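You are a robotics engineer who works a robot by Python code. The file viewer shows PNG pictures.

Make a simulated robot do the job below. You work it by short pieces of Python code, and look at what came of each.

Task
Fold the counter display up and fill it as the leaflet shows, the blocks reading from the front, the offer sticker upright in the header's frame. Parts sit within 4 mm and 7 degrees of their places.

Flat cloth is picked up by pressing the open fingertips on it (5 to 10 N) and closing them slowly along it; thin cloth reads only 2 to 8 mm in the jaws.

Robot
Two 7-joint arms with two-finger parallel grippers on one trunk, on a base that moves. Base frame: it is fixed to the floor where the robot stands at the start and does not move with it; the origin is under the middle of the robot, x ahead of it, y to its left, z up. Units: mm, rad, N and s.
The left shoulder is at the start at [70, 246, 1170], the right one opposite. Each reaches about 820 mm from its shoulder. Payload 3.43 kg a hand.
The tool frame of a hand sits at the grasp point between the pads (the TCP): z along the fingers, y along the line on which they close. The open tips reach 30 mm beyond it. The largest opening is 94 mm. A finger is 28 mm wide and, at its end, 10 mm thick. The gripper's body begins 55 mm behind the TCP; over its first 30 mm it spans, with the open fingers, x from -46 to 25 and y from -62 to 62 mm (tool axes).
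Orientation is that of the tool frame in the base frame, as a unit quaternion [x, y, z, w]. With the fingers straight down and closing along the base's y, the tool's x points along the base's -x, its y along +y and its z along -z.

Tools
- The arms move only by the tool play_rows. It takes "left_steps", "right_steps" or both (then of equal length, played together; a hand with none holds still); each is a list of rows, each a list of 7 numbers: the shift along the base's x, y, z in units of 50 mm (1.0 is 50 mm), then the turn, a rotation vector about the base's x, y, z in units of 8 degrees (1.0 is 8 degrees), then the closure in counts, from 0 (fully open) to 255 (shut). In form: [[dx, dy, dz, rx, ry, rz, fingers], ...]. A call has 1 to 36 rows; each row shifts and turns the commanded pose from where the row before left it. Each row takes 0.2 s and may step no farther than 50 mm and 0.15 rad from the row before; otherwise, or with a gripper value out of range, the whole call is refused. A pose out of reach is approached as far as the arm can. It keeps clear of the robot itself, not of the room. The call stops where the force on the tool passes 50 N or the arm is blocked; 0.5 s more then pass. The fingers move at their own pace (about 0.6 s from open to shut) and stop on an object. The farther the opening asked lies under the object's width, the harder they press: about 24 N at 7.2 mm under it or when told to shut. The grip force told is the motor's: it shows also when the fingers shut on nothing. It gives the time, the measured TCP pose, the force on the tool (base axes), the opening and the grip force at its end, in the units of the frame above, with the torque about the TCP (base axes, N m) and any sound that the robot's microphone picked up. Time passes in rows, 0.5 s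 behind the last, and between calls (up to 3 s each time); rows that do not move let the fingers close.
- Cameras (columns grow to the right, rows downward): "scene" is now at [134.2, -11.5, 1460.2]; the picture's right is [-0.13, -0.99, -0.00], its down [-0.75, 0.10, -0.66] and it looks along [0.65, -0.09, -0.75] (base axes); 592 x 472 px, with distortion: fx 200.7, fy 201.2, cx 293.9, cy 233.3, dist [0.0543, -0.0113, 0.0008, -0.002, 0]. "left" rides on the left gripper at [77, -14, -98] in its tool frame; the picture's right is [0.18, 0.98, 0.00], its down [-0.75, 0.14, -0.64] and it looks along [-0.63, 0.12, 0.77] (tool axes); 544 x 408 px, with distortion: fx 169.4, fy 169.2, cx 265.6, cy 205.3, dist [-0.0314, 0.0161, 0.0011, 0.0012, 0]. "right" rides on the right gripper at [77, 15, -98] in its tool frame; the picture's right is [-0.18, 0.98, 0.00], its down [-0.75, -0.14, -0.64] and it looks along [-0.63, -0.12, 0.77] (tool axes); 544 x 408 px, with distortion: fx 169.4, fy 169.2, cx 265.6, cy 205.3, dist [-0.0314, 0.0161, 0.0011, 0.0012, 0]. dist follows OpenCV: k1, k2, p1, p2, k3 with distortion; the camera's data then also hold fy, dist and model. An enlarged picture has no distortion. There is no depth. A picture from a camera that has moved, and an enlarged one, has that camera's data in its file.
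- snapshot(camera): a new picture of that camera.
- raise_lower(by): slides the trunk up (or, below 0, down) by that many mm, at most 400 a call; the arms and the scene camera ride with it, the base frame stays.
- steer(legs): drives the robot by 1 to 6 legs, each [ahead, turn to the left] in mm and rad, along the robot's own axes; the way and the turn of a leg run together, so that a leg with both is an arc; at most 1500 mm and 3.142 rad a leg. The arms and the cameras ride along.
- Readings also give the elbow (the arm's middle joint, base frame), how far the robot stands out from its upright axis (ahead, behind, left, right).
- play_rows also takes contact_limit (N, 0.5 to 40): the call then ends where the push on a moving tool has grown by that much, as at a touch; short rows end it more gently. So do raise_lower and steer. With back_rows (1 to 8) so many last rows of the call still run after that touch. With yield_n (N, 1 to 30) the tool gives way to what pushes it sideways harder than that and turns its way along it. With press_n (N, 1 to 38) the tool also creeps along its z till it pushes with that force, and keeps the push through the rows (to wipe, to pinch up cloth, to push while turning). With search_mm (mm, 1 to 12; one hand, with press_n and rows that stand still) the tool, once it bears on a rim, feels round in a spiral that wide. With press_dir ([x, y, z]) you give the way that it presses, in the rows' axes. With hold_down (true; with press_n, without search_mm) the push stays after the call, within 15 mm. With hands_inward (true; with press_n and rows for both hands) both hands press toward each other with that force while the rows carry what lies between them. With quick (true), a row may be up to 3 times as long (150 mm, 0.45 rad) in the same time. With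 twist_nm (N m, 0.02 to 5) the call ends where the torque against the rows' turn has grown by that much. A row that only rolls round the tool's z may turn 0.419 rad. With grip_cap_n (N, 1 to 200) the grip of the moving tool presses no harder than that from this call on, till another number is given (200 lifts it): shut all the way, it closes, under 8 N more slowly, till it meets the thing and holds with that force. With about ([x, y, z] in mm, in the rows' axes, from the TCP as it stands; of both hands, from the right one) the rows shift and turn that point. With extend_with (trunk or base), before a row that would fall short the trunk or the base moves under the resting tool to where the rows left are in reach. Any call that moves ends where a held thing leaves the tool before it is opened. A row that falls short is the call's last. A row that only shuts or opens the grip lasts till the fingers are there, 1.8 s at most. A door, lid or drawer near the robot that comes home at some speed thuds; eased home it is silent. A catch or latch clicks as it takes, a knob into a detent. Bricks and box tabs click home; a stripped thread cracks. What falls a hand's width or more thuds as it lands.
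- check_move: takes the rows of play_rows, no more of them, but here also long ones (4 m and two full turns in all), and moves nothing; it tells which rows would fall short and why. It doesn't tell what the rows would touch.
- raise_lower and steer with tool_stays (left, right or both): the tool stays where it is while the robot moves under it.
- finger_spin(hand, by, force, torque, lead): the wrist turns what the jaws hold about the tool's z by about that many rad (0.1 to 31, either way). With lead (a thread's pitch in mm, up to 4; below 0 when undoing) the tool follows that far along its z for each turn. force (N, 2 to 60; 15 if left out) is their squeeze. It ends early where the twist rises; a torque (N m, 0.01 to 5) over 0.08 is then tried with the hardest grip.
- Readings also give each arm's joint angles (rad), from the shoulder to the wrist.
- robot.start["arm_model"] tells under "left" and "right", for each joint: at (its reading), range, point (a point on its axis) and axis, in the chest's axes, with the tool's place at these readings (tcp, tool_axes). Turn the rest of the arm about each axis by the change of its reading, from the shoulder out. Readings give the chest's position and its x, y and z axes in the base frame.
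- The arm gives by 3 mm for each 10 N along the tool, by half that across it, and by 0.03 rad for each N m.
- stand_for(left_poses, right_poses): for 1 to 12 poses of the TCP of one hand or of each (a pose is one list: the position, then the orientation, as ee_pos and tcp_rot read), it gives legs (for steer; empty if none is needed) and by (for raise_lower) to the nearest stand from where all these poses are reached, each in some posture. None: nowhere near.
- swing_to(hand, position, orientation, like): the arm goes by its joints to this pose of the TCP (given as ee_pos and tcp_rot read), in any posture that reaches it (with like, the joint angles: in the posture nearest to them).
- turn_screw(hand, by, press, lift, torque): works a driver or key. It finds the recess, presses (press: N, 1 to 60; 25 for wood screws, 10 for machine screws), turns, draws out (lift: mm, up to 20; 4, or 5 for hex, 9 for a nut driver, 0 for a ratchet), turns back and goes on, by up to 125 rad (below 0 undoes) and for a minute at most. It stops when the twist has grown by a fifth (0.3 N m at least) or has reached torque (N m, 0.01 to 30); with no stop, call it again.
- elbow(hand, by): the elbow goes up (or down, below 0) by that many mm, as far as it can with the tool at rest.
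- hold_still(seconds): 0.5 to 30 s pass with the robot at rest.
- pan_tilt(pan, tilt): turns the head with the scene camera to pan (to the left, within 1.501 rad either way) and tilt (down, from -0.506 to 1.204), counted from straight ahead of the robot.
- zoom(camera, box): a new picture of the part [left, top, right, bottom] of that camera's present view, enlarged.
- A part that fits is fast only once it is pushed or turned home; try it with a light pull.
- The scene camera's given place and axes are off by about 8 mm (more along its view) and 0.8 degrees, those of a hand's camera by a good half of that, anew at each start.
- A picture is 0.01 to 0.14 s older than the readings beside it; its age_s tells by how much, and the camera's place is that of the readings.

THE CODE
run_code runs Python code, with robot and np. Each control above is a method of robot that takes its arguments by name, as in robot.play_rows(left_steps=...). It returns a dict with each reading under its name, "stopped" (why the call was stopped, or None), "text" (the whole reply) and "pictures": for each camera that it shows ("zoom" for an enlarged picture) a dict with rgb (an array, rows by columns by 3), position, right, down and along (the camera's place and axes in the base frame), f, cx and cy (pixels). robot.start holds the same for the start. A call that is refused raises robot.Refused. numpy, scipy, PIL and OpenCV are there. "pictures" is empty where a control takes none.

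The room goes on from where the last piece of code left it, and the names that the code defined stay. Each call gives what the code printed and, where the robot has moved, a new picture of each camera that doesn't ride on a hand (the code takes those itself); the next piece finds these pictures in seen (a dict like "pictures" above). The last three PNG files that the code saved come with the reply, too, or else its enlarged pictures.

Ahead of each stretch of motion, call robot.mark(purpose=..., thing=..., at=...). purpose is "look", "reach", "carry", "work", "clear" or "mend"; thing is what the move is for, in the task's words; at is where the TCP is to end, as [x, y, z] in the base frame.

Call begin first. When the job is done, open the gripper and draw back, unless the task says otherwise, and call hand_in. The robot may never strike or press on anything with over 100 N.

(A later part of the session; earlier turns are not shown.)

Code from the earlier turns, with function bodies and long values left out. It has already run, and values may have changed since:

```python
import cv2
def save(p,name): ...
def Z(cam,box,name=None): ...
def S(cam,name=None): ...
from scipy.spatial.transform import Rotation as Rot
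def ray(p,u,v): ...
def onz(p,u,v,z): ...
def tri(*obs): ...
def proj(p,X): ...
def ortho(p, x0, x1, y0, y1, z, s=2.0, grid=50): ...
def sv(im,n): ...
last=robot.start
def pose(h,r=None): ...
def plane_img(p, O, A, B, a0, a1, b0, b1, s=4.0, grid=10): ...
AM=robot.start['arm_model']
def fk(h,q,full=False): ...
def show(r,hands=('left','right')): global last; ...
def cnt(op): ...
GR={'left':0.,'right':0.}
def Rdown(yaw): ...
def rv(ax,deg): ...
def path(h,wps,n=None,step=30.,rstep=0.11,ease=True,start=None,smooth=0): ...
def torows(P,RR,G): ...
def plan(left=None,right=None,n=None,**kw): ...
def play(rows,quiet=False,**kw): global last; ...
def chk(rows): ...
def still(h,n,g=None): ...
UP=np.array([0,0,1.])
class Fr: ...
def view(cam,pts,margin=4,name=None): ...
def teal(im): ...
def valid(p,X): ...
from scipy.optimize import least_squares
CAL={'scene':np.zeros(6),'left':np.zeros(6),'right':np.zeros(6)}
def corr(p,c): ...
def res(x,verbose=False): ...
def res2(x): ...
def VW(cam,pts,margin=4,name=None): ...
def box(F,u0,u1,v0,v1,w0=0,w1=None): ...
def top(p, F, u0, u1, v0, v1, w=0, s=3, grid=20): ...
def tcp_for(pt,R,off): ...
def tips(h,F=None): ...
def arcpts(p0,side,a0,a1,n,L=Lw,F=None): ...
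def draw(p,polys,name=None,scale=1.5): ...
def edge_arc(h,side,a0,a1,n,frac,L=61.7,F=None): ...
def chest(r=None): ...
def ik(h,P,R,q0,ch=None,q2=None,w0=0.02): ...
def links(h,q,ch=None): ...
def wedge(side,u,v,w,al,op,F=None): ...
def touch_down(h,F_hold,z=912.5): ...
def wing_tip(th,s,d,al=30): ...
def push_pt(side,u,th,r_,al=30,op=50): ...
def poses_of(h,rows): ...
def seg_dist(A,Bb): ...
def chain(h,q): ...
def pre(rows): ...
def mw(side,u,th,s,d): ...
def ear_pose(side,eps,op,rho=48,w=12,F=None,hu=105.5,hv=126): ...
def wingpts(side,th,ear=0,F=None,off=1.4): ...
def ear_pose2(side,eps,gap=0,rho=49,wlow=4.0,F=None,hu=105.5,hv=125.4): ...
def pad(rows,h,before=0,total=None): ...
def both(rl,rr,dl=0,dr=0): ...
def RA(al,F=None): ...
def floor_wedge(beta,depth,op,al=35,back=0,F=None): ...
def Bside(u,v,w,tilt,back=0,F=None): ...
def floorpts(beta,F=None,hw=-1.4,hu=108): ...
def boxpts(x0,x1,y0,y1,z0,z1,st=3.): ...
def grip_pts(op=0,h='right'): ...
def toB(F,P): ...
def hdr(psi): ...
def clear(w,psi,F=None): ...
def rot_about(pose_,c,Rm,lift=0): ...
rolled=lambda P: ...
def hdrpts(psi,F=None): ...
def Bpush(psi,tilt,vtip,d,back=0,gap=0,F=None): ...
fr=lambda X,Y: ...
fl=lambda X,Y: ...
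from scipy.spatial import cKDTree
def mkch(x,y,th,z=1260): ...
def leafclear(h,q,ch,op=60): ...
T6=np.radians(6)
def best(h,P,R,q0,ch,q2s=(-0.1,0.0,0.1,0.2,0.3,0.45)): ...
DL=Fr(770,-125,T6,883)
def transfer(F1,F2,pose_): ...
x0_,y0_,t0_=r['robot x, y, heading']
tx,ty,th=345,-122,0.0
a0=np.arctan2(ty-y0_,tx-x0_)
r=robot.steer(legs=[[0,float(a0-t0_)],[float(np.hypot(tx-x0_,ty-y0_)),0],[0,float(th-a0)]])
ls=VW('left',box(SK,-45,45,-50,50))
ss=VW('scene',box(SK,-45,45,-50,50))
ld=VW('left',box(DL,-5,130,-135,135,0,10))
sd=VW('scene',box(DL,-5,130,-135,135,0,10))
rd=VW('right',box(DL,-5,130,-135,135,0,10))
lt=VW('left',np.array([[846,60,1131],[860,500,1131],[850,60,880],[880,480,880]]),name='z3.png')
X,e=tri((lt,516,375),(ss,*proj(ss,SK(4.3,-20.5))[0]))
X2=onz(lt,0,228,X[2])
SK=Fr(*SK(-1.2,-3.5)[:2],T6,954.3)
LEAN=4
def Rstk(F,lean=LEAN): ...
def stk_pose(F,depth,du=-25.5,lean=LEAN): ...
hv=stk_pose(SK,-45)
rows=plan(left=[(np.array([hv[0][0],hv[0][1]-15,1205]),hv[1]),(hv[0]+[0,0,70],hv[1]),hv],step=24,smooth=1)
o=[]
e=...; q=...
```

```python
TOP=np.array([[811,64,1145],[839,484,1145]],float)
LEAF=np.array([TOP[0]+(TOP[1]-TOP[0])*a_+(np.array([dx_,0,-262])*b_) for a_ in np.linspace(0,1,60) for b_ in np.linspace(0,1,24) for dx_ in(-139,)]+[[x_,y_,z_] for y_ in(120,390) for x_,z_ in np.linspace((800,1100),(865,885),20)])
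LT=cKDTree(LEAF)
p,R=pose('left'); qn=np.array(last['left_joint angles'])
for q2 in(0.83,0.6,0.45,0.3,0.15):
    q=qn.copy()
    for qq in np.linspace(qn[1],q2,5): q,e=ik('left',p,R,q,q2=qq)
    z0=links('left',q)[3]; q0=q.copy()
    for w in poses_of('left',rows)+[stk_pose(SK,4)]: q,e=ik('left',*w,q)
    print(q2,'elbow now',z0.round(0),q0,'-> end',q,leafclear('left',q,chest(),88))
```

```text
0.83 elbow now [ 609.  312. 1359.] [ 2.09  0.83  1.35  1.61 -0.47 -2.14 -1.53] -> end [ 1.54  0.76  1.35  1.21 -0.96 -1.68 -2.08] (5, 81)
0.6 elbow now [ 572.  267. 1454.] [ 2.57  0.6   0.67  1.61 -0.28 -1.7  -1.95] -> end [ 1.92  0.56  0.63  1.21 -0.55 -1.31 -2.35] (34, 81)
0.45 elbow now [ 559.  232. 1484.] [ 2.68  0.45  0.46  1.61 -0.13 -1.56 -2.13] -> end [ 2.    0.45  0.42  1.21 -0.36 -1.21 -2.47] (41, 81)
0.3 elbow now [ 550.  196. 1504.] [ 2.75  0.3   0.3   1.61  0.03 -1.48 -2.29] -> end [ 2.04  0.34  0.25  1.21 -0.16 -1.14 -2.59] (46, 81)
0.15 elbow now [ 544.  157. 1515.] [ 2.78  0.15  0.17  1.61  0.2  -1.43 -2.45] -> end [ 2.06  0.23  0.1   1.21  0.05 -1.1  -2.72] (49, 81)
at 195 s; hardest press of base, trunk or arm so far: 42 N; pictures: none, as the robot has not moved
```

```python
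import inspect
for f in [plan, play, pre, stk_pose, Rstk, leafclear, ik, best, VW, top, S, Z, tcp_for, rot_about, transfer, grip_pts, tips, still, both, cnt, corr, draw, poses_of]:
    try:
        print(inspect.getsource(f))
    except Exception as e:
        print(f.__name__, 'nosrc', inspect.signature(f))
print(last.keys())
```

```text
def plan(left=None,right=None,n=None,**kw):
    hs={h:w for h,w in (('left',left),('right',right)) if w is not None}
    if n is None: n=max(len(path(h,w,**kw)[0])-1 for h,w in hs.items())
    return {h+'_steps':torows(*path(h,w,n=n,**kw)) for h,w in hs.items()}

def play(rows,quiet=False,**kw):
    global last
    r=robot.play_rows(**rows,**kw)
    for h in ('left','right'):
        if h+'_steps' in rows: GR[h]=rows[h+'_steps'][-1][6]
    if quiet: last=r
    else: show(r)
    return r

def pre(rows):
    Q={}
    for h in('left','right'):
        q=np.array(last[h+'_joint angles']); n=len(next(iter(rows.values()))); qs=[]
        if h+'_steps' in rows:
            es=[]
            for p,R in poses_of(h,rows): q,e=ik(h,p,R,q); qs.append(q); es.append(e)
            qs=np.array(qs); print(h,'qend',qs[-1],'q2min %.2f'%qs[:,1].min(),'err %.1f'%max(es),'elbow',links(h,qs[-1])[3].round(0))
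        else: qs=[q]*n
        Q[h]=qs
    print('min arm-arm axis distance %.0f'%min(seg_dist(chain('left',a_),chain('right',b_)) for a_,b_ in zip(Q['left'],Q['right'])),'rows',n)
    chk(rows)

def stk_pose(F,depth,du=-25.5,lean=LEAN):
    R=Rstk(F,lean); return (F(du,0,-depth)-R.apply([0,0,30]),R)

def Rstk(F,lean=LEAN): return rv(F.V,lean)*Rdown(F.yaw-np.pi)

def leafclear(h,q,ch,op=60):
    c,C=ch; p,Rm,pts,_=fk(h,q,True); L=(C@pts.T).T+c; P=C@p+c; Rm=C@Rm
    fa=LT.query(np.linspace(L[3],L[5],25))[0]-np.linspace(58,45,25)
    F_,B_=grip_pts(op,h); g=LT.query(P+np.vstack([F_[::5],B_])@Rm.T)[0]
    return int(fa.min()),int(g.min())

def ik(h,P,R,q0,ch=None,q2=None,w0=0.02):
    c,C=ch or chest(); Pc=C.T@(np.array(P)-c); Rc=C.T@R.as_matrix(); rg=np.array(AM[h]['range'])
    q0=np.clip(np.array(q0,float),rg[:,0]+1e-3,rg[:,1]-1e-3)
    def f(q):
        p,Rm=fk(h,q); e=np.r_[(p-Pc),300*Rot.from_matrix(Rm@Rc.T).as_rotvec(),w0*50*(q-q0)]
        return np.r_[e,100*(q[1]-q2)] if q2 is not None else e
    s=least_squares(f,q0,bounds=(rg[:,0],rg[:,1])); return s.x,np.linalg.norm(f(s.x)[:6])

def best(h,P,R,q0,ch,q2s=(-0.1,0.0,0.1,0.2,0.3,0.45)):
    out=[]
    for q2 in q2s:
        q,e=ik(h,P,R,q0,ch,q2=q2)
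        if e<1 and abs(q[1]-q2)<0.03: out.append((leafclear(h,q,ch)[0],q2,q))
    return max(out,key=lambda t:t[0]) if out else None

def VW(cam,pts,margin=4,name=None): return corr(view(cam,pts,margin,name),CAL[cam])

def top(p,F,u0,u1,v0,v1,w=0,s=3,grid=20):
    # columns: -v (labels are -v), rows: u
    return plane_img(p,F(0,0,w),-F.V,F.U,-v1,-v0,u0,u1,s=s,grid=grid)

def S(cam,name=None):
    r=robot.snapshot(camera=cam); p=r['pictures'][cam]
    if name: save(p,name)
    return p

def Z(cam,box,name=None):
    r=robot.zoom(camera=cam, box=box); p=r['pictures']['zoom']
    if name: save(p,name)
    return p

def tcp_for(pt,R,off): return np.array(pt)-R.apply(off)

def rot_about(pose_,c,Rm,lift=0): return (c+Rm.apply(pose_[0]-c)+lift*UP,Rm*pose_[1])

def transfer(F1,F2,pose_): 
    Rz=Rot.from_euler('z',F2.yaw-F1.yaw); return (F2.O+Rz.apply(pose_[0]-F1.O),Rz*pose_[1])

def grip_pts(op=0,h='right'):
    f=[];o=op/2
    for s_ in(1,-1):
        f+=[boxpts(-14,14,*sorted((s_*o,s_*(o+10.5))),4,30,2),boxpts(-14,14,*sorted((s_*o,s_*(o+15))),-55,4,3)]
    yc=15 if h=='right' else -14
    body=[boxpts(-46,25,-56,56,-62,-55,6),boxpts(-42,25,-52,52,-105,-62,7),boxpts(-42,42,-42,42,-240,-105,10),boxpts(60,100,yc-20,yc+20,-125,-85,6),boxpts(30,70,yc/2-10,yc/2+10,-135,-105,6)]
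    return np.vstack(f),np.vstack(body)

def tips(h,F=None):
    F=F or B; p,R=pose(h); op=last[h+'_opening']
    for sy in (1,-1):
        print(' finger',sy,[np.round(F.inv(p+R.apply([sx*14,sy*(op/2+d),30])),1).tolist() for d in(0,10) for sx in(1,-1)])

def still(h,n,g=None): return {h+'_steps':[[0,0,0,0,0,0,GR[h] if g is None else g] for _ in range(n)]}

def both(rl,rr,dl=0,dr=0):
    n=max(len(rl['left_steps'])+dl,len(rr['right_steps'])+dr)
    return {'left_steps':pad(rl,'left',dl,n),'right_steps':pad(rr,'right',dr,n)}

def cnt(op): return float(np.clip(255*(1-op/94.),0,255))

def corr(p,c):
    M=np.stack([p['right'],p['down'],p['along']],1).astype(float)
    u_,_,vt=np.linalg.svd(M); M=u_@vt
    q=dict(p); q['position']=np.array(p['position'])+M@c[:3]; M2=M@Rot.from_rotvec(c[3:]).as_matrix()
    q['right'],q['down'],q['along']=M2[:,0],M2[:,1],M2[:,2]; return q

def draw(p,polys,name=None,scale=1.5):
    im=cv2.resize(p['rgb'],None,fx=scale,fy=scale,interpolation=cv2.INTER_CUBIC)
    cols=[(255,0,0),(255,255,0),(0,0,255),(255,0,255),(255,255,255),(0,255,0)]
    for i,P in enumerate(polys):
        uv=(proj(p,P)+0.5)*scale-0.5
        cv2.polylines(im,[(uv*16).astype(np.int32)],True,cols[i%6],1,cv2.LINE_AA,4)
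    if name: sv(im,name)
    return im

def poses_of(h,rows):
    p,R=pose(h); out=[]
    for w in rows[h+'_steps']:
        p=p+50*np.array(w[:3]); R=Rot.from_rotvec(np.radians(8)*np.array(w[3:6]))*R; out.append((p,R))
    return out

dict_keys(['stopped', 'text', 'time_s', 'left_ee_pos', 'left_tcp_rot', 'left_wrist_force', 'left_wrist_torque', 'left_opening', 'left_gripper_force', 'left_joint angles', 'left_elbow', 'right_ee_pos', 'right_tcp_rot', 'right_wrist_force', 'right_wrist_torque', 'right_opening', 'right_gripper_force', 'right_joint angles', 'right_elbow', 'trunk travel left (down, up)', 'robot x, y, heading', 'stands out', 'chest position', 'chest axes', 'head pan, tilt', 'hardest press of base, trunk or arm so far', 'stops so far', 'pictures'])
at 195 s; hardest press of base, trunk or arm so far: 42 N; pictures: none, as the robot has not moved
```

```python
print(last['text'])
ps=S('scene','scene.png'); pl=S('left','left.png')
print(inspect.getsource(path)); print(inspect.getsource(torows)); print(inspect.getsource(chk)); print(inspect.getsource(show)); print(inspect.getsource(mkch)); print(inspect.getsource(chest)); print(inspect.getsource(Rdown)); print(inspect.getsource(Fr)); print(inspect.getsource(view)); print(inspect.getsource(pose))
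print(hv, LEAN)
```

```text
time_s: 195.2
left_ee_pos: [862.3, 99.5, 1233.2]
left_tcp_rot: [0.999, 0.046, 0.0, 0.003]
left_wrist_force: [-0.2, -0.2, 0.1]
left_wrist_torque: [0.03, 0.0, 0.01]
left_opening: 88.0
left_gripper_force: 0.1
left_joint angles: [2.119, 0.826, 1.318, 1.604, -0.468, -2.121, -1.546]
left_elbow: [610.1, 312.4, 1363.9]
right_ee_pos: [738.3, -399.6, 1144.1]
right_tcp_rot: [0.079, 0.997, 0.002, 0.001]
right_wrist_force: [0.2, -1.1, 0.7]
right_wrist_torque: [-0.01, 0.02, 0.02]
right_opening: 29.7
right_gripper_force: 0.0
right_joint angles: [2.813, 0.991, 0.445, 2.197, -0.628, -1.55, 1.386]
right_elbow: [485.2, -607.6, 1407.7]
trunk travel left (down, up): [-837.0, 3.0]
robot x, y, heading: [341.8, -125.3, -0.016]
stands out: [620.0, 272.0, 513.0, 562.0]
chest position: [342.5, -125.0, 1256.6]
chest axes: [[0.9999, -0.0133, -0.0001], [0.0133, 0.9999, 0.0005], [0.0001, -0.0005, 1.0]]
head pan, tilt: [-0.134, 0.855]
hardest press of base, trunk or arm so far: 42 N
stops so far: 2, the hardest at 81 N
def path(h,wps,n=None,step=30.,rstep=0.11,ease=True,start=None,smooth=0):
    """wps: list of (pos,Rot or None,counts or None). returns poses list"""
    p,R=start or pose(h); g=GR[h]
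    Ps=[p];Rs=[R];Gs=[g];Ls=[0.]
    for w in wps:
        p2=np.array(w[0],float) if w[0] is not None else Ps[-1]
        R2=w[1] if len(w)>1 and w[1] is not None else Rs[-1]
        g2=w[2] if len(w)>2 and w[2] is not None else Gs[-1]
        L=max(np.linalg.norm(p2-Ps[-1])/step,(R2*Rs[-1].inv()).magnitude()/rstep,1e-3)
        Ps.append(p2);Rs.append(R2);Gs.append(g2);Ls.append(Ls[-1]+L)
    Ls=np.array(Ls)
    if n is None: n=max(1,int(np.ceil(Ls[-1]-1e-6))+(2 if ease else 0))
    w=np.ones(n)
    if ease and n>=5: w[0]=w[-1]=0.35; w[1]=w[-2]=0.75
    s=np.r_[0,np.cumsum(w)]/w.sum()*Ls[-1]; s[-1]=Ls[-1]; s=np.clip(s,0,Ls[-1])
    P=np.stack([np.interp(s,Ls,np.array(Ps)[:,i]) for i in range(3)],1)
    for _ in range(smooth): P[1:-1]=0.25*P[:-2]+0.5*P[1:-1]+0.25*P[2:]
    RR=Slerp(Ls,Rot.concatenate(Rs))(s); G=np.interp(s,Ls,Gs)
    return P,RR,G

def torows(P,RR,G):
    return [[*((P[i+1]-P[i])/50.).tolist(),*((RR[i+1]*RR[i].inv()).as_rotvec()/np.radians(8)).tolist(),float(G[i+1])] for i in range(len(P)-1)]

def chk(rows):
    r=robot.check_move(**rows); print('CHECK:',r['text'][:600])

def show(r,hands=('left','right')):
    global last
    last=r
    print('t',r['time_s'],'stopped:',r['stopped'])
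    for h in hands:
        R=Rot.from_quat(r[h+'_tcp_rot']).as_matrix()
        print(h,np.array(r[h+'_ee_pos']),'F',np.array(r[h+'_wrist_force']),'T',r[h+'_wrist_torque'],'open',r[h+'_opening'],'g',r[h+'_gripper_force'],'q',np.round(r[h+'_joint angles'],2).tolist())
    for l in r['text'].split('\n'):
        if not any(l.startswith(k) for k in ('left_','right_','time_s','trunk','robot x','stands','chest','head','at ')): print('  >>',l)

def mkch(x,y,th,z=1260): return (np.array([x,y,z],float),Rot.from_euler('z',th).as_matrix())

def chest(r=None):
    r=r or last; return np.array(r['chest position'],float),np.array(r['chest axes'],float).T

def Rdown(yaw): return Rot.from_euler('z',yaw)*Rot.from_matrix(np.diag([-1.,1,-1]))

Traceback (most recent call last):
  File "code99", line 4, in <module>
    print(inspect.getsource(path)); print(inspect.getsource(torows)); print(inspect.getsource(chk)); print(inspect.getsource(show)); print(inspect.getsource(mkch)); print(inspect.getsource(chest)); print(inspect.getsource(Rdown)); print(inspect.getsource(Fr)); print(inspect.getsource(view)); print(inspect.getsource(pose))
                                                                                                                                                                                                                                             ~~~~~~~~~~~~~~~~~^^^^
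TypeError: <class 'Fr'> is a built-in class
at 195 s; hardest press of base, trunk or arm so far: 42 N; pictures: scene.png, left.png
```

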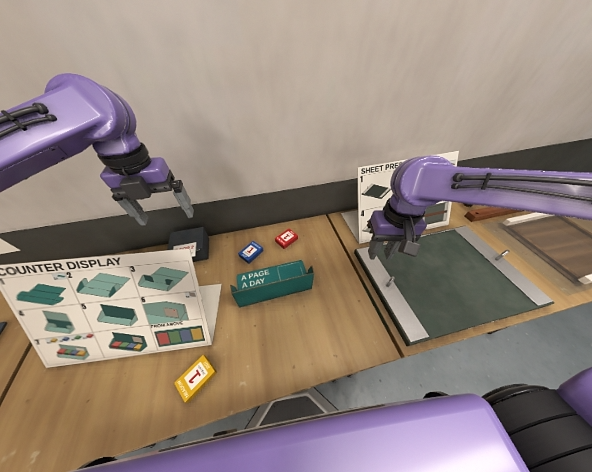

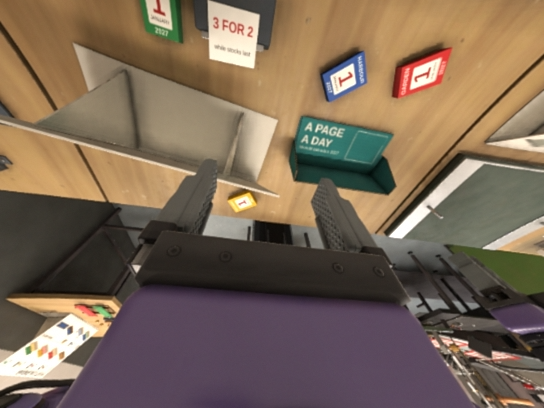

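```python
robot.mark(purpose='reach',thing='offer sticker',at=[float(x) for x in stk_pose(SK,4)[0]])
r=robot.elbow(hand='left',by=120); show(r,('left',)); print(r['left_elbow'])
hv=stk_pose(SK,-45)
rows=plan(left=[(np.array([hv[0][0],hv[0][1]-15,1205]),hv[1]),(hv[0]+[0,0,70],hv[1]),hv],step=24,smooth=1)
pre(rows)
q=np.array(last['left_joint angles'])
for p,R in poses_of('left',rows)+[stk_pose(SK,4)]:
    q,e=ik('left',p,R,q); print(p.round(0),q.round(2),leafclear('left',q,chest(),88))
```

```text
t 197.0 stopped: None
left [ 863.6  100.3 1232.6] F [-0.2  0.2 -0.1] T [0.0, -0.02, -0.01] open 88.0 g 0.2 q [2.68, 0.45, 0.46, 1.61, -0.13, -1.56, -2.13]
  >> hardest press of base, trunk or arm so far: 42 N
  >> stops so far: 2, the hardest at 81 N
[558.5, 232.8, 1485.0]
left qend [ 2.11  0.46  0.42  1.24 -0.32 -1.3  -2.44] q2min 0.43 err 0.0 elbow [ 658.  236. 1369.]
min arm-arm axis distance 524 rows 14
CHECK: every row is in reach
[ 871.  107. 1230.] [ 2.65  0.45  0.46  1.57 -0.13 -1.57 -2.15] (235, 64)
[ 883.  117. 1225.] [ 2.61  0.45  0.46  1.51 -0.13 -1.6  -2.17] (232, 67)
[ 899.  130. 1220.] [ 2.55  0.44  0.45  1.42 -0.11 -1.63 -2.2 ] (228, 75)
[ 916.  144. 1214.] [ 2.48  0.44  0.45  1.32 -0.09 -1.67 -2.24] (223, 85)
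[ 931.  157. 1205.] [ 2.41  0.43  0.46  1.22 -0.08 -1.71 -2.26] (215, 93)
[ 938.  165. 1190.] [ 2.36  0.43  0.45  1.18 -0.09 -1.7  -2.29] (202, 96)
[ 940.  169. 1169.] [ 2.33  0.44  0.45  1.2  -0.13 -1.64 -2.32] (186, 96)
[ 940.  172. 1146.] [ 2.31  0.45  0.44  1.22 -0.17 -1.58 -2.34] (168, 92)
[ 940.  175. 1123.] [ 2.27  0.46  0.43  1.24 -0.2  -1.52 -2.36] (150, 79)
[ 940.  178. 1100.] [ 2.24  0.47  0.43  1.25 -0.24 -1.46 -2.38] (132, 71)
[ 940.  179. 1077.] [ 2.2   0.47  0.42  1.25 -0.27 -1.41 -2.4 ] (114, 70)
[ 940.  179. 1056.] [ 2.16  0.47  0.42  1.25 -0.29 -1.36 -2.42] (98, 74)
[ 940.  179. 1040.] [ 2.13  0.47  0.42  1.25 -0.31 -1.32 -2.43] (85, 78)
[ 940.  179. 1029.] [ 2.11  0.46  0.42  1.24 -0.32 -1.3  -2.44] (78, 78)
[940. 179. 980.] [ 2.    0.45  0.42  1.21 -0.36 -1.2  -2.47] (42, 81)
at 197 s; hardest press of base, trunk or arm so far: 42 N; pictures: scene
```

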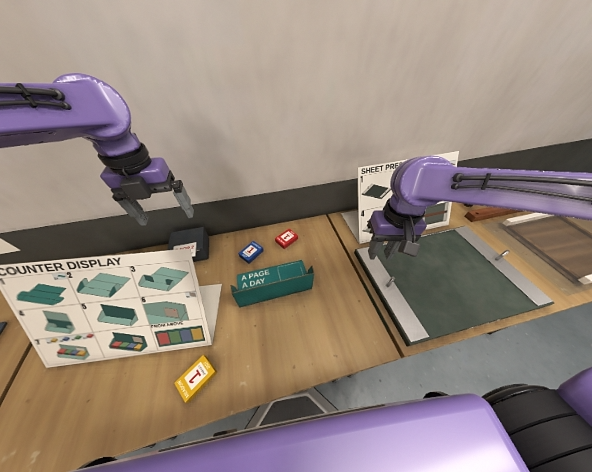

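```python
r=play(rows)
pl=corr(S('left','left.png'),CAL['left'])
z1=VW('left',box(SK,-45,45,-55,55,0,0),name='z1.png')
draw(z1,[[SK(-32.5,-38.5,0),SK(32.5,-38.5,0),SK(32.5,38.5,0),SK(-32.5,38.5,0)]],'z1d.png')
tips('left',SK)
```

```text
t 200.2 stopped: None
left [ 941.7  177.9 1029.8] F [-0.7 -0.1  0.6] T [-0.01, -0.01, 0.01] open 88.0 g 0.0 q [2.1, 0.46, 0.42, 1.24, -0.31, -1.3, -2.44]
right [ 738.7 -399.8 1145.3] F [-0.3 -0.4 -0.9] T [0.0, -0.01, 0.0] open 29.7 g 0.0 q [2.81, 0.99, 0.44, 2.2, -0.63, -1.55, 1.39]
  >> left joints allow a turn about the tool's z of: [0.873, -6.109]
  >> hardest press of base, trunk or arm so far: 42 N
  >> stops so far: 2, the hardest at 81 N
 finger 1 [[-10.0, -44.9, 44.4], [-38.0, -45.0, 46.3], [-10.0, -54.9, 44.3], [-37.9, -55.0, 46.2]]
 finger -1 [[-10.1, 43.1, 44.9], [-38.1, 43.0, 46.8], [-10.1, 53.1, 44.9], [-38.1, 53.0, 46.8]]
at 200 s; hardest press of base, trunk or arm so far: 42 N; pictures: scene, left.png, z1.png, z1d.png
```

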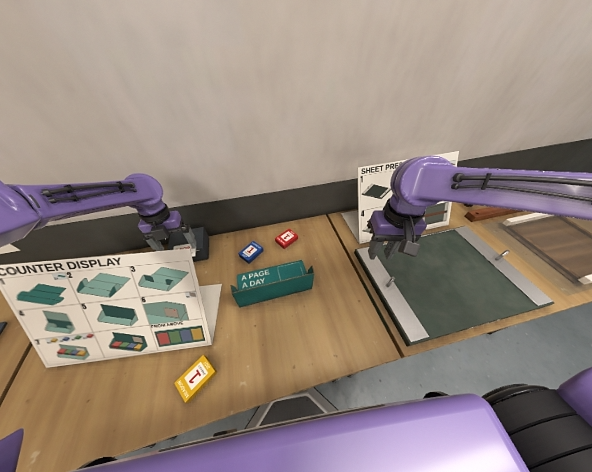

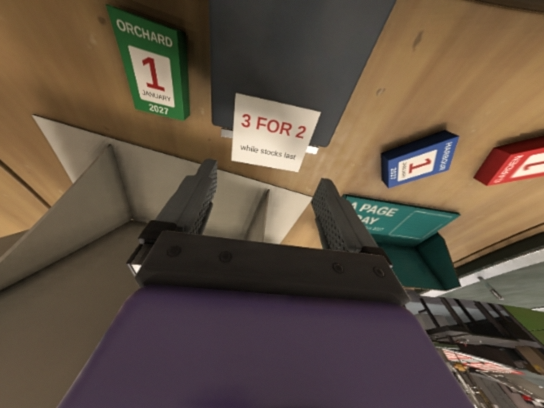

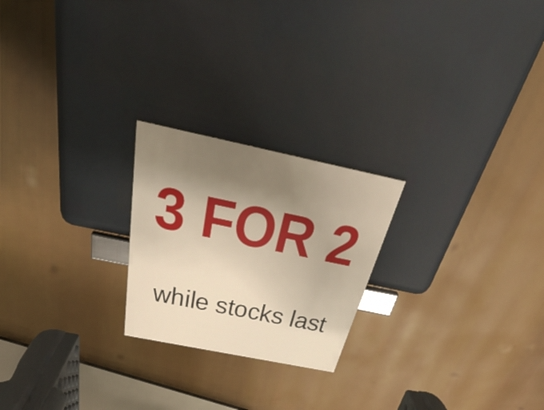

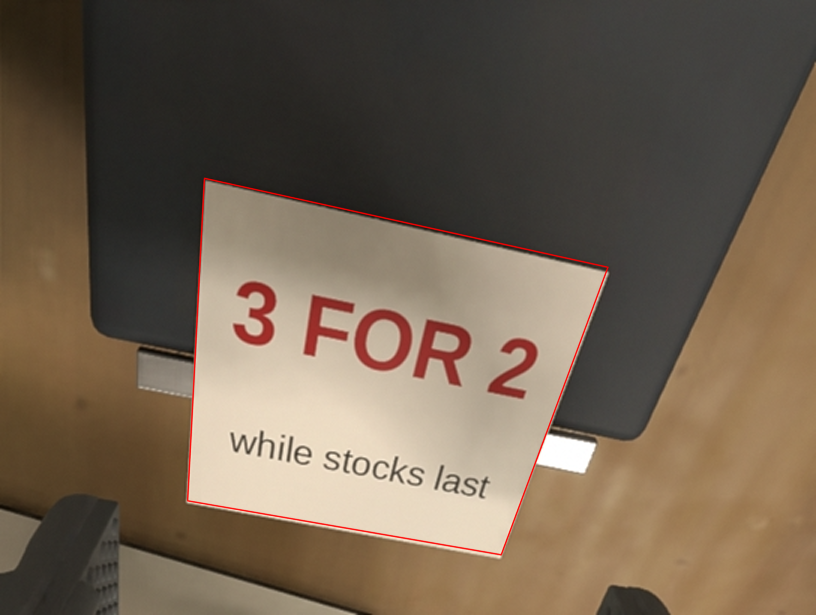

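```python
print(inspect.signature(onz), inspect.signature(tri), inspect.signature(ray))
for uv in [(92,233),(91,258),(397,295),(390,315),(137,121),(405,181),(333,372),(125,334)]:
    print(uv, SK.inv(onz(z1,uv,953.5)).round(1))
GB=Fr(971,315,np.radians(2.5),880.2)
zg1=VW('left',box(GB,-55,55,-45,45,0,25),name='zg1.png')
zb1=VW('left',box(Fr(985,-35,0,880),-60,60,-60,60,0,25),name='zb1.png')
plA=pl
```

```text
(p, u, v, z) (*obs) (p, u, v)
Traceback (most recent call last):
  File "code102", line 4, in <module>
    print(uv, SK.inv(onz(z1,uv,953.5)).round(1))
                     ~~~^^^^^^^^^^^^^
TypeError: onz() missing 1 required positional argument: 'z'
at 200 s; hardest press of base, trunk or arm so far: 42 N; pictures: none, as the robot has not moved
```

```python
for uv in [(92,233),(91,258),(397,295),(390,315),(137,121),(405,181),(333,372),(125,334)]:
    print(uv, SK.inv(onz(z1,*uv,953.5)).round(1))
GB=Fr(971,315,np.radians(2.5),880.2)
zg1=VW('left',box(GB,-55,55,-45,45,0,25),name='zg1.png')
zb1=VW('left',box(Fr(985,-35,0,880),-60,60,-60,60,0,25),name='zb1.png')
plA=pl
print(SK.yaw)
```

```text
(92, 233) [-0.3 50.2 -0.8]
(91, 258) [-8.2 50.5 -0.8]
(397, 295) [ -1.3 -50.5  -0.8]
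(390, 315) [ -8.5 -50.9  -0.8]
(137, 121) [31.8 38.2 -0.8]
(405, 181) [ 31.5 -39.2  -0.8]
(333, 372) [-34.1 -38.9  -0.8]
(125, 334) [-33.2  38.5  -0.8]
0.10471975511965978
at 200 s; hardest press of base, trunk or arm so far: 42 N; pictures: zg1.png, zb1.png
```

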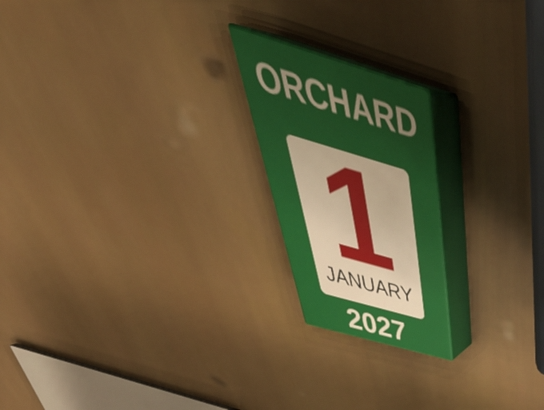

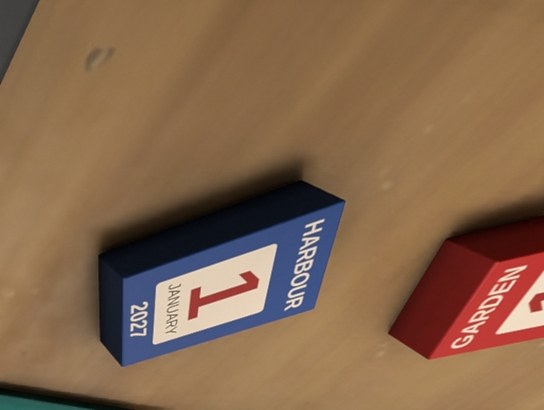

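```python
def blockfit(p,cs,z):
    # corners: title-left, title-right, year-right, year-left (as read)
    P=np.array([onz(p,*c,z) for c in cs]); c=P.mean(0); U=(P[0]+P[1]-P[2]-P[3])/2; V=(P[0]+P[3]-P[1]-P[2])/2
    yaw=np.arctan2(U[1],U[0]); yaw2=np.arctan2(-V[0],V[1])
    print('z',z,'c',c.round(1),'L %.1f W %.1f yaw %.1f %.1f'%(np.linalg.norm(U),np.linalg.norm(V),np.degrees(yaw),np.degrees(yaw2)))
    return c,yaw
for z in (900,903,906): blockfit(zg1,[(230,24),(431,88),(452,358),(304,322)],z)
print(onz(zg1,456,97,880.2),onz(zg1,470,345,880.2), onz(zg1,431,88,903), onz(zg1,452,358,903))
for z in (900,903,906): blockfit(zb1,[(345,201),(314,308),(122,366),(123,277)],z)
print(onz(zb1,301,181,880.2),onz(zb1,99,255,880.2),onz(zb1,345,201,903),onz(zb1,123,277,903))
SK=Fr(*SK(-0.6,-0.3,0)[:2],SK.yaw+np.radians(0.2),954.3)
g=stk_pose(SK,4.5)
rows=plan(left=[g],step=14); pre(rows)
```

```text
z 900 c [971.7 316.3 900. ] L 80.8 W 56.6 yaw 2.0 3.2
z 903 c [972.4 314.8 903. ] L 79.7 W 55.8 yaw 2.0 3.2
z 906 c [973.2 313.3 906. ] L 78.6 W 55.1 yaw 2.0 3.2
[1012.64  289.03  880.2 ] [932.67 285.66 880.2 ] [1013.81  288.46  903.  ] [934.15 285.33 903.  ]
z 900 c [968.8 -48.1 900. ] L 81.4 W 56.6 yaw -47.8 -47.2
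z 903 c [969.6 -44.7 903. ] L 80.3 W 55.8 yaw -47.8 -47.2
z 906 c [970.3 -41.3 906. ] L 79.3 W 55.1 yaw -47.8 -47.2
[1016.65  -55.15  880.2 ] [962.75   3.47 880.2 ] [1016.88  -55.56  903.  ] [963.19   4.14 903.  ]
left qend [ 2.    0.45  0.42  1.21 -0.36 -1.2  -2.47] q2min 0.45 err 0.0 elbow [ 671.  231. 1344.]
min arm-arm axis distance 609 rows 6
CHECK: every row is in reach
at 200 s; hardest press of base, trunk or arm so far: 42 N; pictures: scene
```

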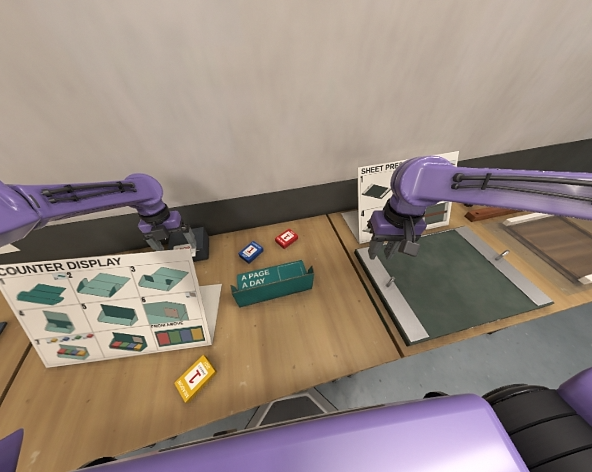

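```python
r=play(rows,contact_limit=4)
tips('left',SK)
pl=corr(S('left','left.png'),CAL['left'])
z2=VW('left',box(SK,-45,45,-60,60,0,0),name='z2.png')
draw(z2,[[SK(-32.5,-38.5,0),SK(32.5,-38.5,0),SK(32.5,38.5,0),SK(-32.5,38.5,0)]],'z2d.png')
```

```text
t 202.7 stopped: None
left [937.4 178.  979.6] F [ 1.1  0.4 -0.3] T [0.0, 0.01, 0.03] open 88.0 g 0.0 q [2.01, 0.45, 0.42, 1.22, -0.36, -1.2, -2.47]
right [ 738.7 -399.9 1145.2] F [0.2 0.6 0.1] T [0.02, 0.02, -0.01] open 29.7 g 0.1 q [2.81, 0.99, 0.44, 2.2, -0.63, -1.55, 1.39]
  >> left joints allow a turn about the tool's z of: [0.698, -6.109]
  >> hardest press of base, trunk or arm so far: 42 N
  >> stops so far: 2, the hardest at 81 N
 finger 1 [[-14.1, -44.3, -5.4], [-42.0, -44.2, -3.4], [-14.1, -54.3, -5.4], [-42.0, -54.2, -3.4]]
 finger -1 [[-13.7, 43.7, -5.8], [-41.6, 43.8, -3.8], [-13.7, 53.7, -5.9], [-41.6, 53.8, -3.8]]
at 203 s; hardest press of base, trunk or arm so far: 42 N; pictures: scene, left.png, z2.png, z2d.png
```

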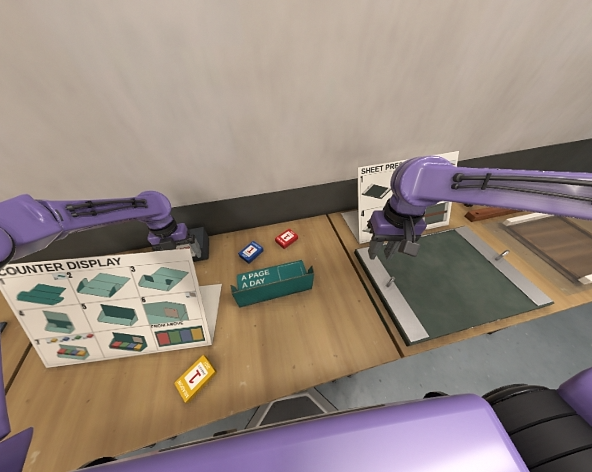

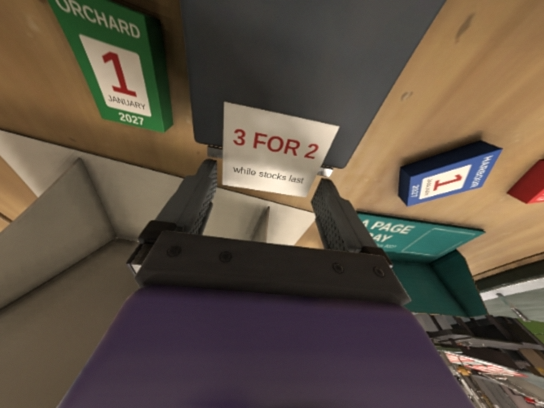

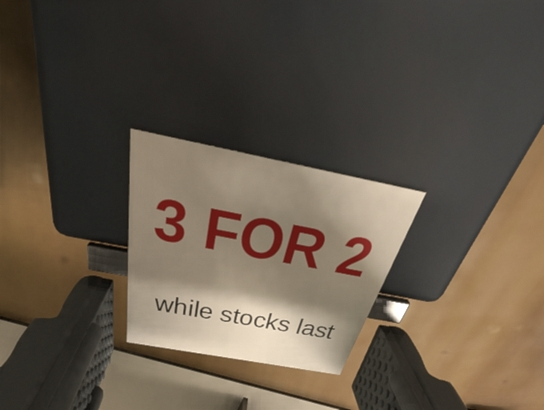

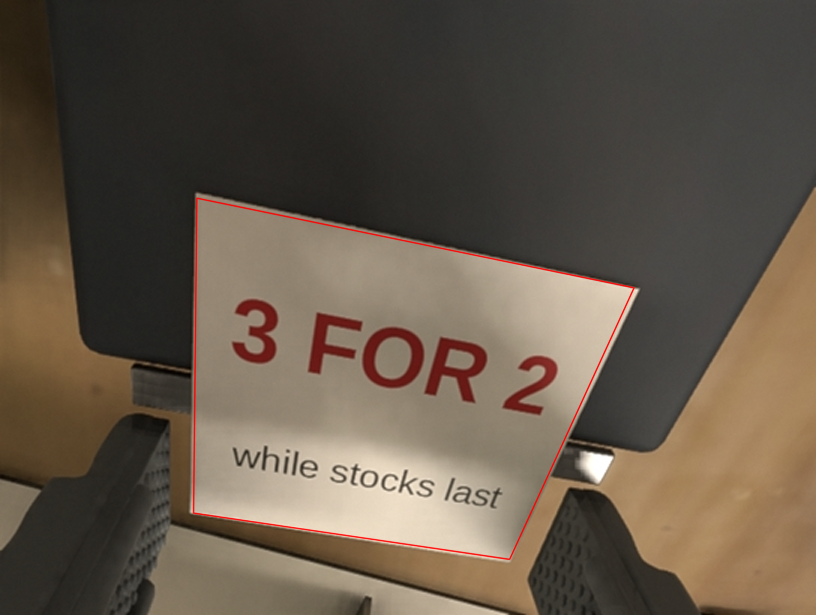

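```python
def refine(p,uv,w=5):
    g=cv2.cvtColor(p['rgb'],cv2.COLOR_RGB2GRAY).astype(np.float32)
    c=np.array([[uv]],np.float32); cv2.cornerSubPix(g,c,(w,w),(-1,-1),(3,40,0.01)); return tuple(c[0,0].tolist())
A=[(137,121),(405,181),(333,372),(125,334)]; Bq=[(130,129),(426,193),(340,374),(127,342)]
for a,b in zip(A,Bq):
    a=refine(z1,a); b=refine(z2,b); X,e=tri((z1,*a),(z2,*b)); print(np.round(a,1),np.round(b,1),SK.inv(X).round(1),e, SK.inv(onz(z2,*b,954.3)).round(1))
zf=VW('left',box(SK,-45,0,25,60,-10,15),name='zf.png')
zf2=VW('left',box(SK,-45,0,-60,-25,-10,15),name='zf2.png')
```

```text
[136.5 119.7] [130.1 127.8] [32.8 38.8 -1.3] [0.2, 0.2] [33.3 38.7  0. ]
[405.5 181.1] [425.8 192.4] [ 33.2 -37.7   3.8] [0.3, 0.3] [ 32.4 -39.6   0. ]
[333.  372.1] [339.5 374.4] [-31.7 -37.6   2.4] [0.2, 0.2] [-33.4 -38.9   0. ]
[123.8 334.6] [126.1 341.6] [-31.2  38.9   1.9] [0.0, 0.0] [-32.7  39.3   0. ]
at 203 s; hardest press of base, trunk or arm so far: 42 N; pictures: zf.png, zf2.png
```

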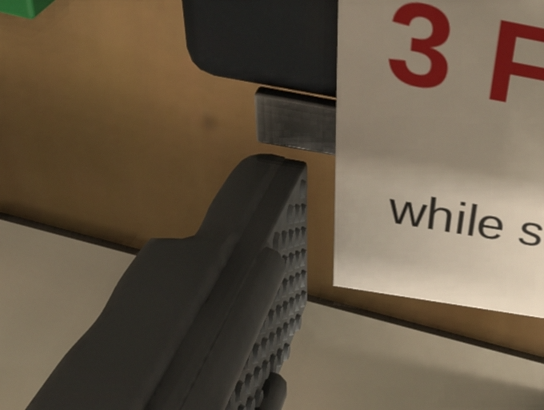

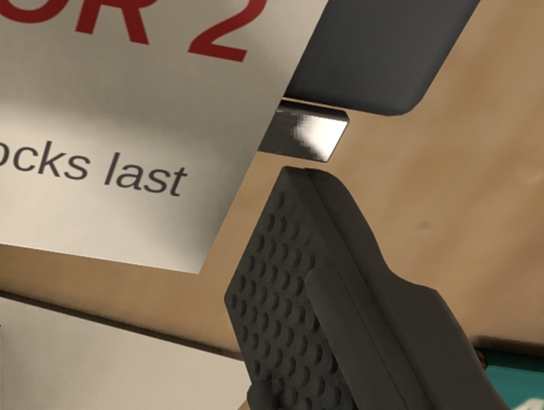

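```python
d=2.5*SK.U/50
rows={'left_steps':[[d[0],d[1],0,0,0,0,GR['left']],[0,0,0,0,0,0,255],[0,0,0,0,0,0,255],[0,0,0,0,0,0,255]]}
r=play(rows,grip_cap_n=4)
tips('left',SK)
z3=VW('left',box(SK,-45,45,-60,60,0,0),name='z3.png')
```

```text
t 204.3 stopped: None
left [941.  177.4 979.9] F [0.3 0.4 1.2] T [-0.01, 0.02, -0.01] open 75.5 g 5.3 q [2.0, 0.45, 0.42, 1.2, -0.35, -1.21, -2.48]
right [ 738.7 -400.  1145.2] F [-0.7 -0.1 -0.1] T [-0.01, -0.01, -0.01] open 29.7 g 0.0 q [2.81, 0.99, 0.44, 2.2, -0.63, -1.55, 1.39]
  >> left joints allow a turn about the tool's z of: [0.698, -6.109]
  >> hardest press of base, trunk or arm so far: 42 N
  >> stops so far: 2, the hardest at 81 N
 finger 1 [[-10.4, -39.0, -5.2], [-38.3, -38.9, -3.3], [-10.4, -49.0, -5.2], [-38.3, -48.9, -3.2]]
 finger -1 [[-10.2, 36.5, -5.4], [-38.2, 36.6, -3.4], [-10.2, 46.5, -5.4], [-38.1, 46.6, -3.5]]
at 204 s; hardest press of base, trunk or arm so far: 42 N; pictures: scene, z3.png
```

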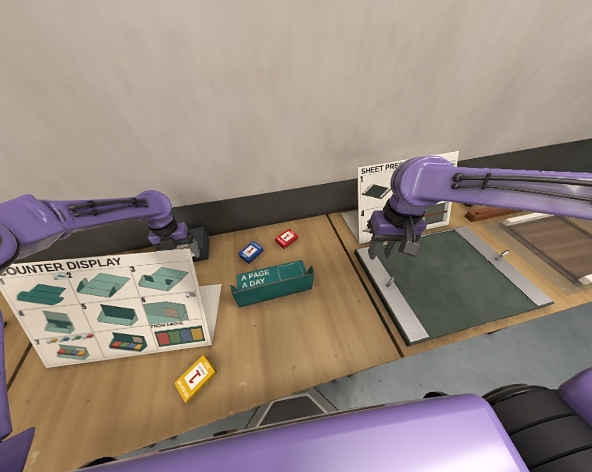

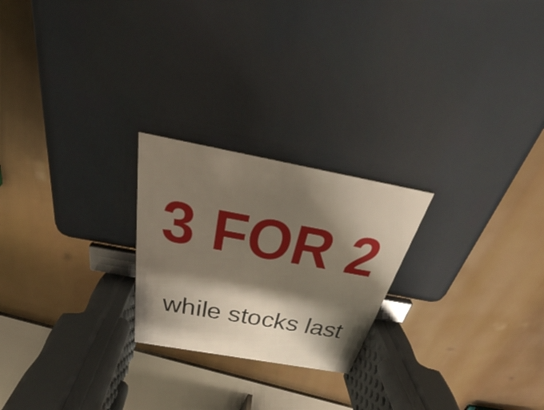

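```python
robot.mark(purpose='carry',thing='offer sticker',at=[float(x) for x in DL(48,-69,36)])
p,R=pose('left'); P0s=(p,R)
rows=plan(left=[(p-10*SK.U+2*UP,R),(p-20*SK.U+22*UP,R)],step=7,smooth=1)
r=play(rows,contact_limit=8)
p,R=pose('left')
SKh=Fr(*(SK.O+p-P0s[0])[:2],SK.yaw,SK.O[2]+p[2]-P0s[0][2])
z4=VW('left',box(SKh,-45,45,-60,60,0,0),name='z4.png'); S('left','left.png');
```

```text
t 206.2 stopped: None
left [ 919.9  176.4 1001.6] F [-0.4 -0.5 -0.6] T [0.01, 0.01, 0.03] open 75.5 g 4.8 q [2.11, 0.48, 0.39, 1.35, -0.38, -1.19, -2.44]
right [ 738.6 -399.9 1145.2] F [-0.6  0.7 -0.1] T [0.0, 0.02, 0.01] open 29.7 g 0.1 q [2.81, 0.99, 0.44, 2.2, -0.63, -1.55, 1.39]
  >> left joints allow a turn about the tool's z of: [0.873, -6.109]
  >> hardest press of base, trunk or arm so far: 42 N
  >> stops so far: 2, the hardest at 81 N
at 206 s; hardest press of base, trunk or arm so far: 42 N; pictures: scene, z4.png, left.png
```

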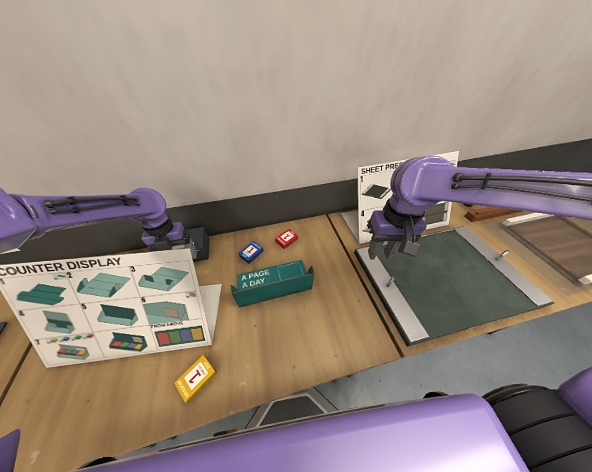

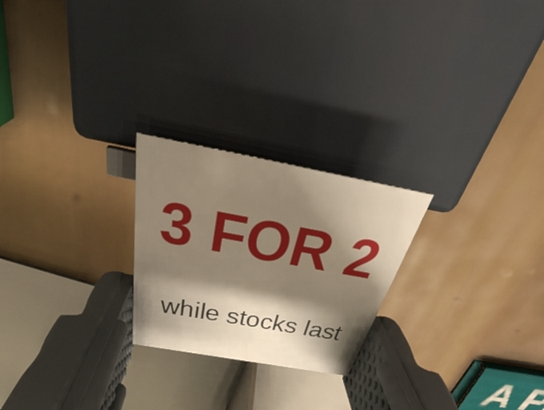

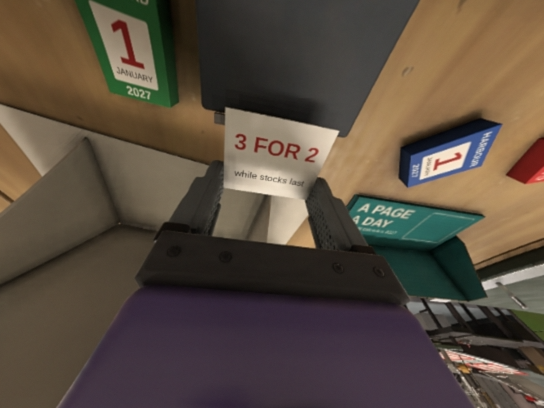

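```python
def Kof(p): return np.array([[p['f'],0,p['cx']],[0,p.get('fy',p['f']),p['cy']],[0,0,1.]])
cs=[refine(z4,c) for c in [(137,133),(434,194),(345,375),(133,345)]]; print(np.round(cs,1))
for dz in (0,1,2):
    print(dz,[SKh.inv(onz(z4,*c,SKh.O[2]+dz)).round(1).tolist() for c in cs])
# fit pose with known size
def fitrect(p,cs,hu,hvv,F0):
    L=np.array([[hu,hvv,0],[hu,-hvv,0],[-hu,-hvv,0],[-hu,hvv,0]])
    def f(x):
        P=F0.O+x[:3]+(Rot.from_rotvec(x[3:])*Rot.from_euler('z',F0.yaw)).apply(L); return (proj(p,P)-np.array(cs)).ravel()
    s=least_squares(f,np.zeros(6),x_scale=[1,1,1,.01,.01,.01]); return s.x,np.abs(s.fun).max()
for hu,hw in ((32.5,38.5),(32.5,38.25),(32,38.25),(32.75,38.5)):
    x,e=fitrect(z4,cs,hu,hw,SKh); print(hu,hw,x[:3].round(1),np.degrees(x[3:]).round(1),'res %.2f'%e)
FRM=Fr(*DL(74,-68.5,0)[:2],DL.yaw,889.3)
tgt=(stk_pose(FRM,-30,du=-24,lean=9))
p,R=pose('left')
wps=[(p+[5,-60,35],R),(np.array([885,-90,1020]),tgt[1]),(tgt[0]+[3,0,30],tgt[1]),tgt]
rows=plan(left=wps,step=28,smooth=2); pre(rows)
q=np.array(last['left_joint angles'])
for p_,R_ in poses_of('left',rows)+[stk_pose(FRM,0,du=-24,lean=9)]:
    q,e=ik('left',p_,R_,q); print(p_.round(0),q.round(2),leafclear('left',q,chest(),76),links('left',q)[3].round(0))
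print(links('left',q).round(0)); print(np.round(AM['left']['range'],2))
```

```text
[[136.3 131.7]
 [433.5 194.4]
 [342.4 375.8]
 [132.  342.6]]
0 [[32.9, 37.1, 0.0], [32.3, -41.7, 0.0], [-34.6, -39.7, 0.0], [-33.4, 37.4, 0.0]]
1 [[33.1, 36.9, 1.0], [32.5, -41.3, 1.0], [-33.8, -39.2, 1.0], [-32.5, 37.3, 1.0]]
2 [[33.4, 36.7, 2.0], [32.8, -40.8, 2.0], [-33.0, -38.8, 2.0], [-31.7, 37.1, 2.0]]
32.5 38.5 [ 0.8 -1.4  2.5] [ 0.5 -0.3 -0.8] res 2.56
32.5 38.25 [ 1.1 -1.3  3.1] [ 0.4 -0.7 -0.8] res 2.14
32 38.25 [ 1.5 -1.2  3.6] [ 0.6  0.2 -0.9] res 3.15
32.75 38.5 [ 0.6 -1.4  2.3] [ 0.4 -0.8 -0.8] res 2.06
left qend [ 1.92 -0.27  0.61  1.17 -0.17 -1.14 -1.9 ] q2min -0.27 err 0.0 elbow [ 681.   24. 1329.]
min arm-arm axis distance 260 rows 18
CHECK: every row is in reach
[ 921.  165. 1008.] [ 2.13  0.46  0.39  1.36 -0.37 -1.19 -2.41] (58, 63) [ 656.  236. 1373.]
[ 922.  149. 1017.] [ 2.14  0.43  0.41  1.36 -0.35 -1.21 -2.38] (66, 65) [ 657.  228. 1379.]
[ 922.  128. 1026.] [ 2.15  0.4   0.42  1.37 -0.33 -1.22 -2.35] (74, 64) [ 659.  218. 1384.]
[ 921.  104. 1032.] [ 2.16  0.36  0.44  1.37 -0.31 -1.23 -2.3 ] (80, 64) [ 661.  206. 1388.]
[ 917.   78. 1033.] [ 2.15  0.31  0.46  1.38 -0.28 -1.24 -2.26] (81, 64) [ 665.  192. 1390.]
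[ 913.   53. 1031.] [ 2.15  0.26  0.48  1.38 -0.26 -1.24 -2.22] (80, 62) [ 668.  179. 1390.]
[ 908.   27. 1029.] [ 2.14  0.21  0.5   1.37 -0.24 -1.24 -2.19] (78, 60) [ 672.  164. 1389.]
[ 903.    1. 1027.] [ 2.12  0.16  0.52  1.36 -0.22 -1.25 -2.15] (78, 59) [ 675.  149. 1387.]
[ 898.  -25. 1025.] [ 2.11  0.11  0.55  1.33 -0.2  -1.26 -2.11] (82, 67) [ 678.  134. 1383.]
[ 892.  -51. 1023.] [ 2.09  0.06  0.57  1.31 -0.17 -1.27 -2.08] (88, 82) [ 680.  118. 1379.]
[ 886.  -76. 1020.] [ 2.07  0.01  0.59  1.28 -0.15 -1.28 -2.04] (94, 102) [ 682.  102. 1374.]
[ 878. -100. 1014.] [ 2.05 -0.04  0.6   1.26 -0.14 -1.27 -2.01] (101, 122) [ 682.   87. 1370.]
[ 868. -122. 1006.] [ 2.04 -0.09  0.61  1.25 -0.14 -1.25 -1.98] (108, 142) [ 682.   73. 1365.]
[ 857. -144.  997.] [ 2.02 -0.14  0.62  1.24 -0.14 -1.23 -1.95] (115, 161) [ 681.   58. 1360.]
[ 846. -165.  987.] [ 2.   -0.19  0.63  1.22 -0.14 -1.21 -1.92] (122, 180) [ 680.   44. 1354.]
[ 838. -179.  975.] [ 1.98 -0.23  0.63  1.2  -0.14 -1.19 -1.9 ] (126, 194) [ 679.   33. 1345.]
[ 833. -186.  961.] [ 1.95 -0.26  0.62  1.19 -0.15 -1.17 -1.9 ] (124, 201) [ 680.   27. 1337.]
[ 832. -187.  949.] [ 1.92 -0.27  0.61  1.17 -0.17 -1.14 -1.9 ] (120, 203) [ 681.   24. 1329.]
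[ 832. -187.  919.] [ 1.84 -0.29  0.58  1.12 -0.19 -1.11 -1.92] (108, 207) [ 684.   18. 1307.]
[[ 415.   51. 1258.]
 [ 416.  120. 1258.]
 [ 496.   94. 1280.]
 [ 684.   18. 1307.]
 [ 757.  -47. 1255.]
 [ 861. -184. 1107.]
 [ 853. -185. 1052.]]
[[-1.15  2.97]
 [-0.4   2.57]
 [-2.57  2.57]
 [ 0.03  2.51]
 [-2.86  2.86]
 [-2.86  2.86]
 [-3.    3.  ]]
at 206 s; hardest press of base, trunk or arm so far: 42 N; pictures: scene
```

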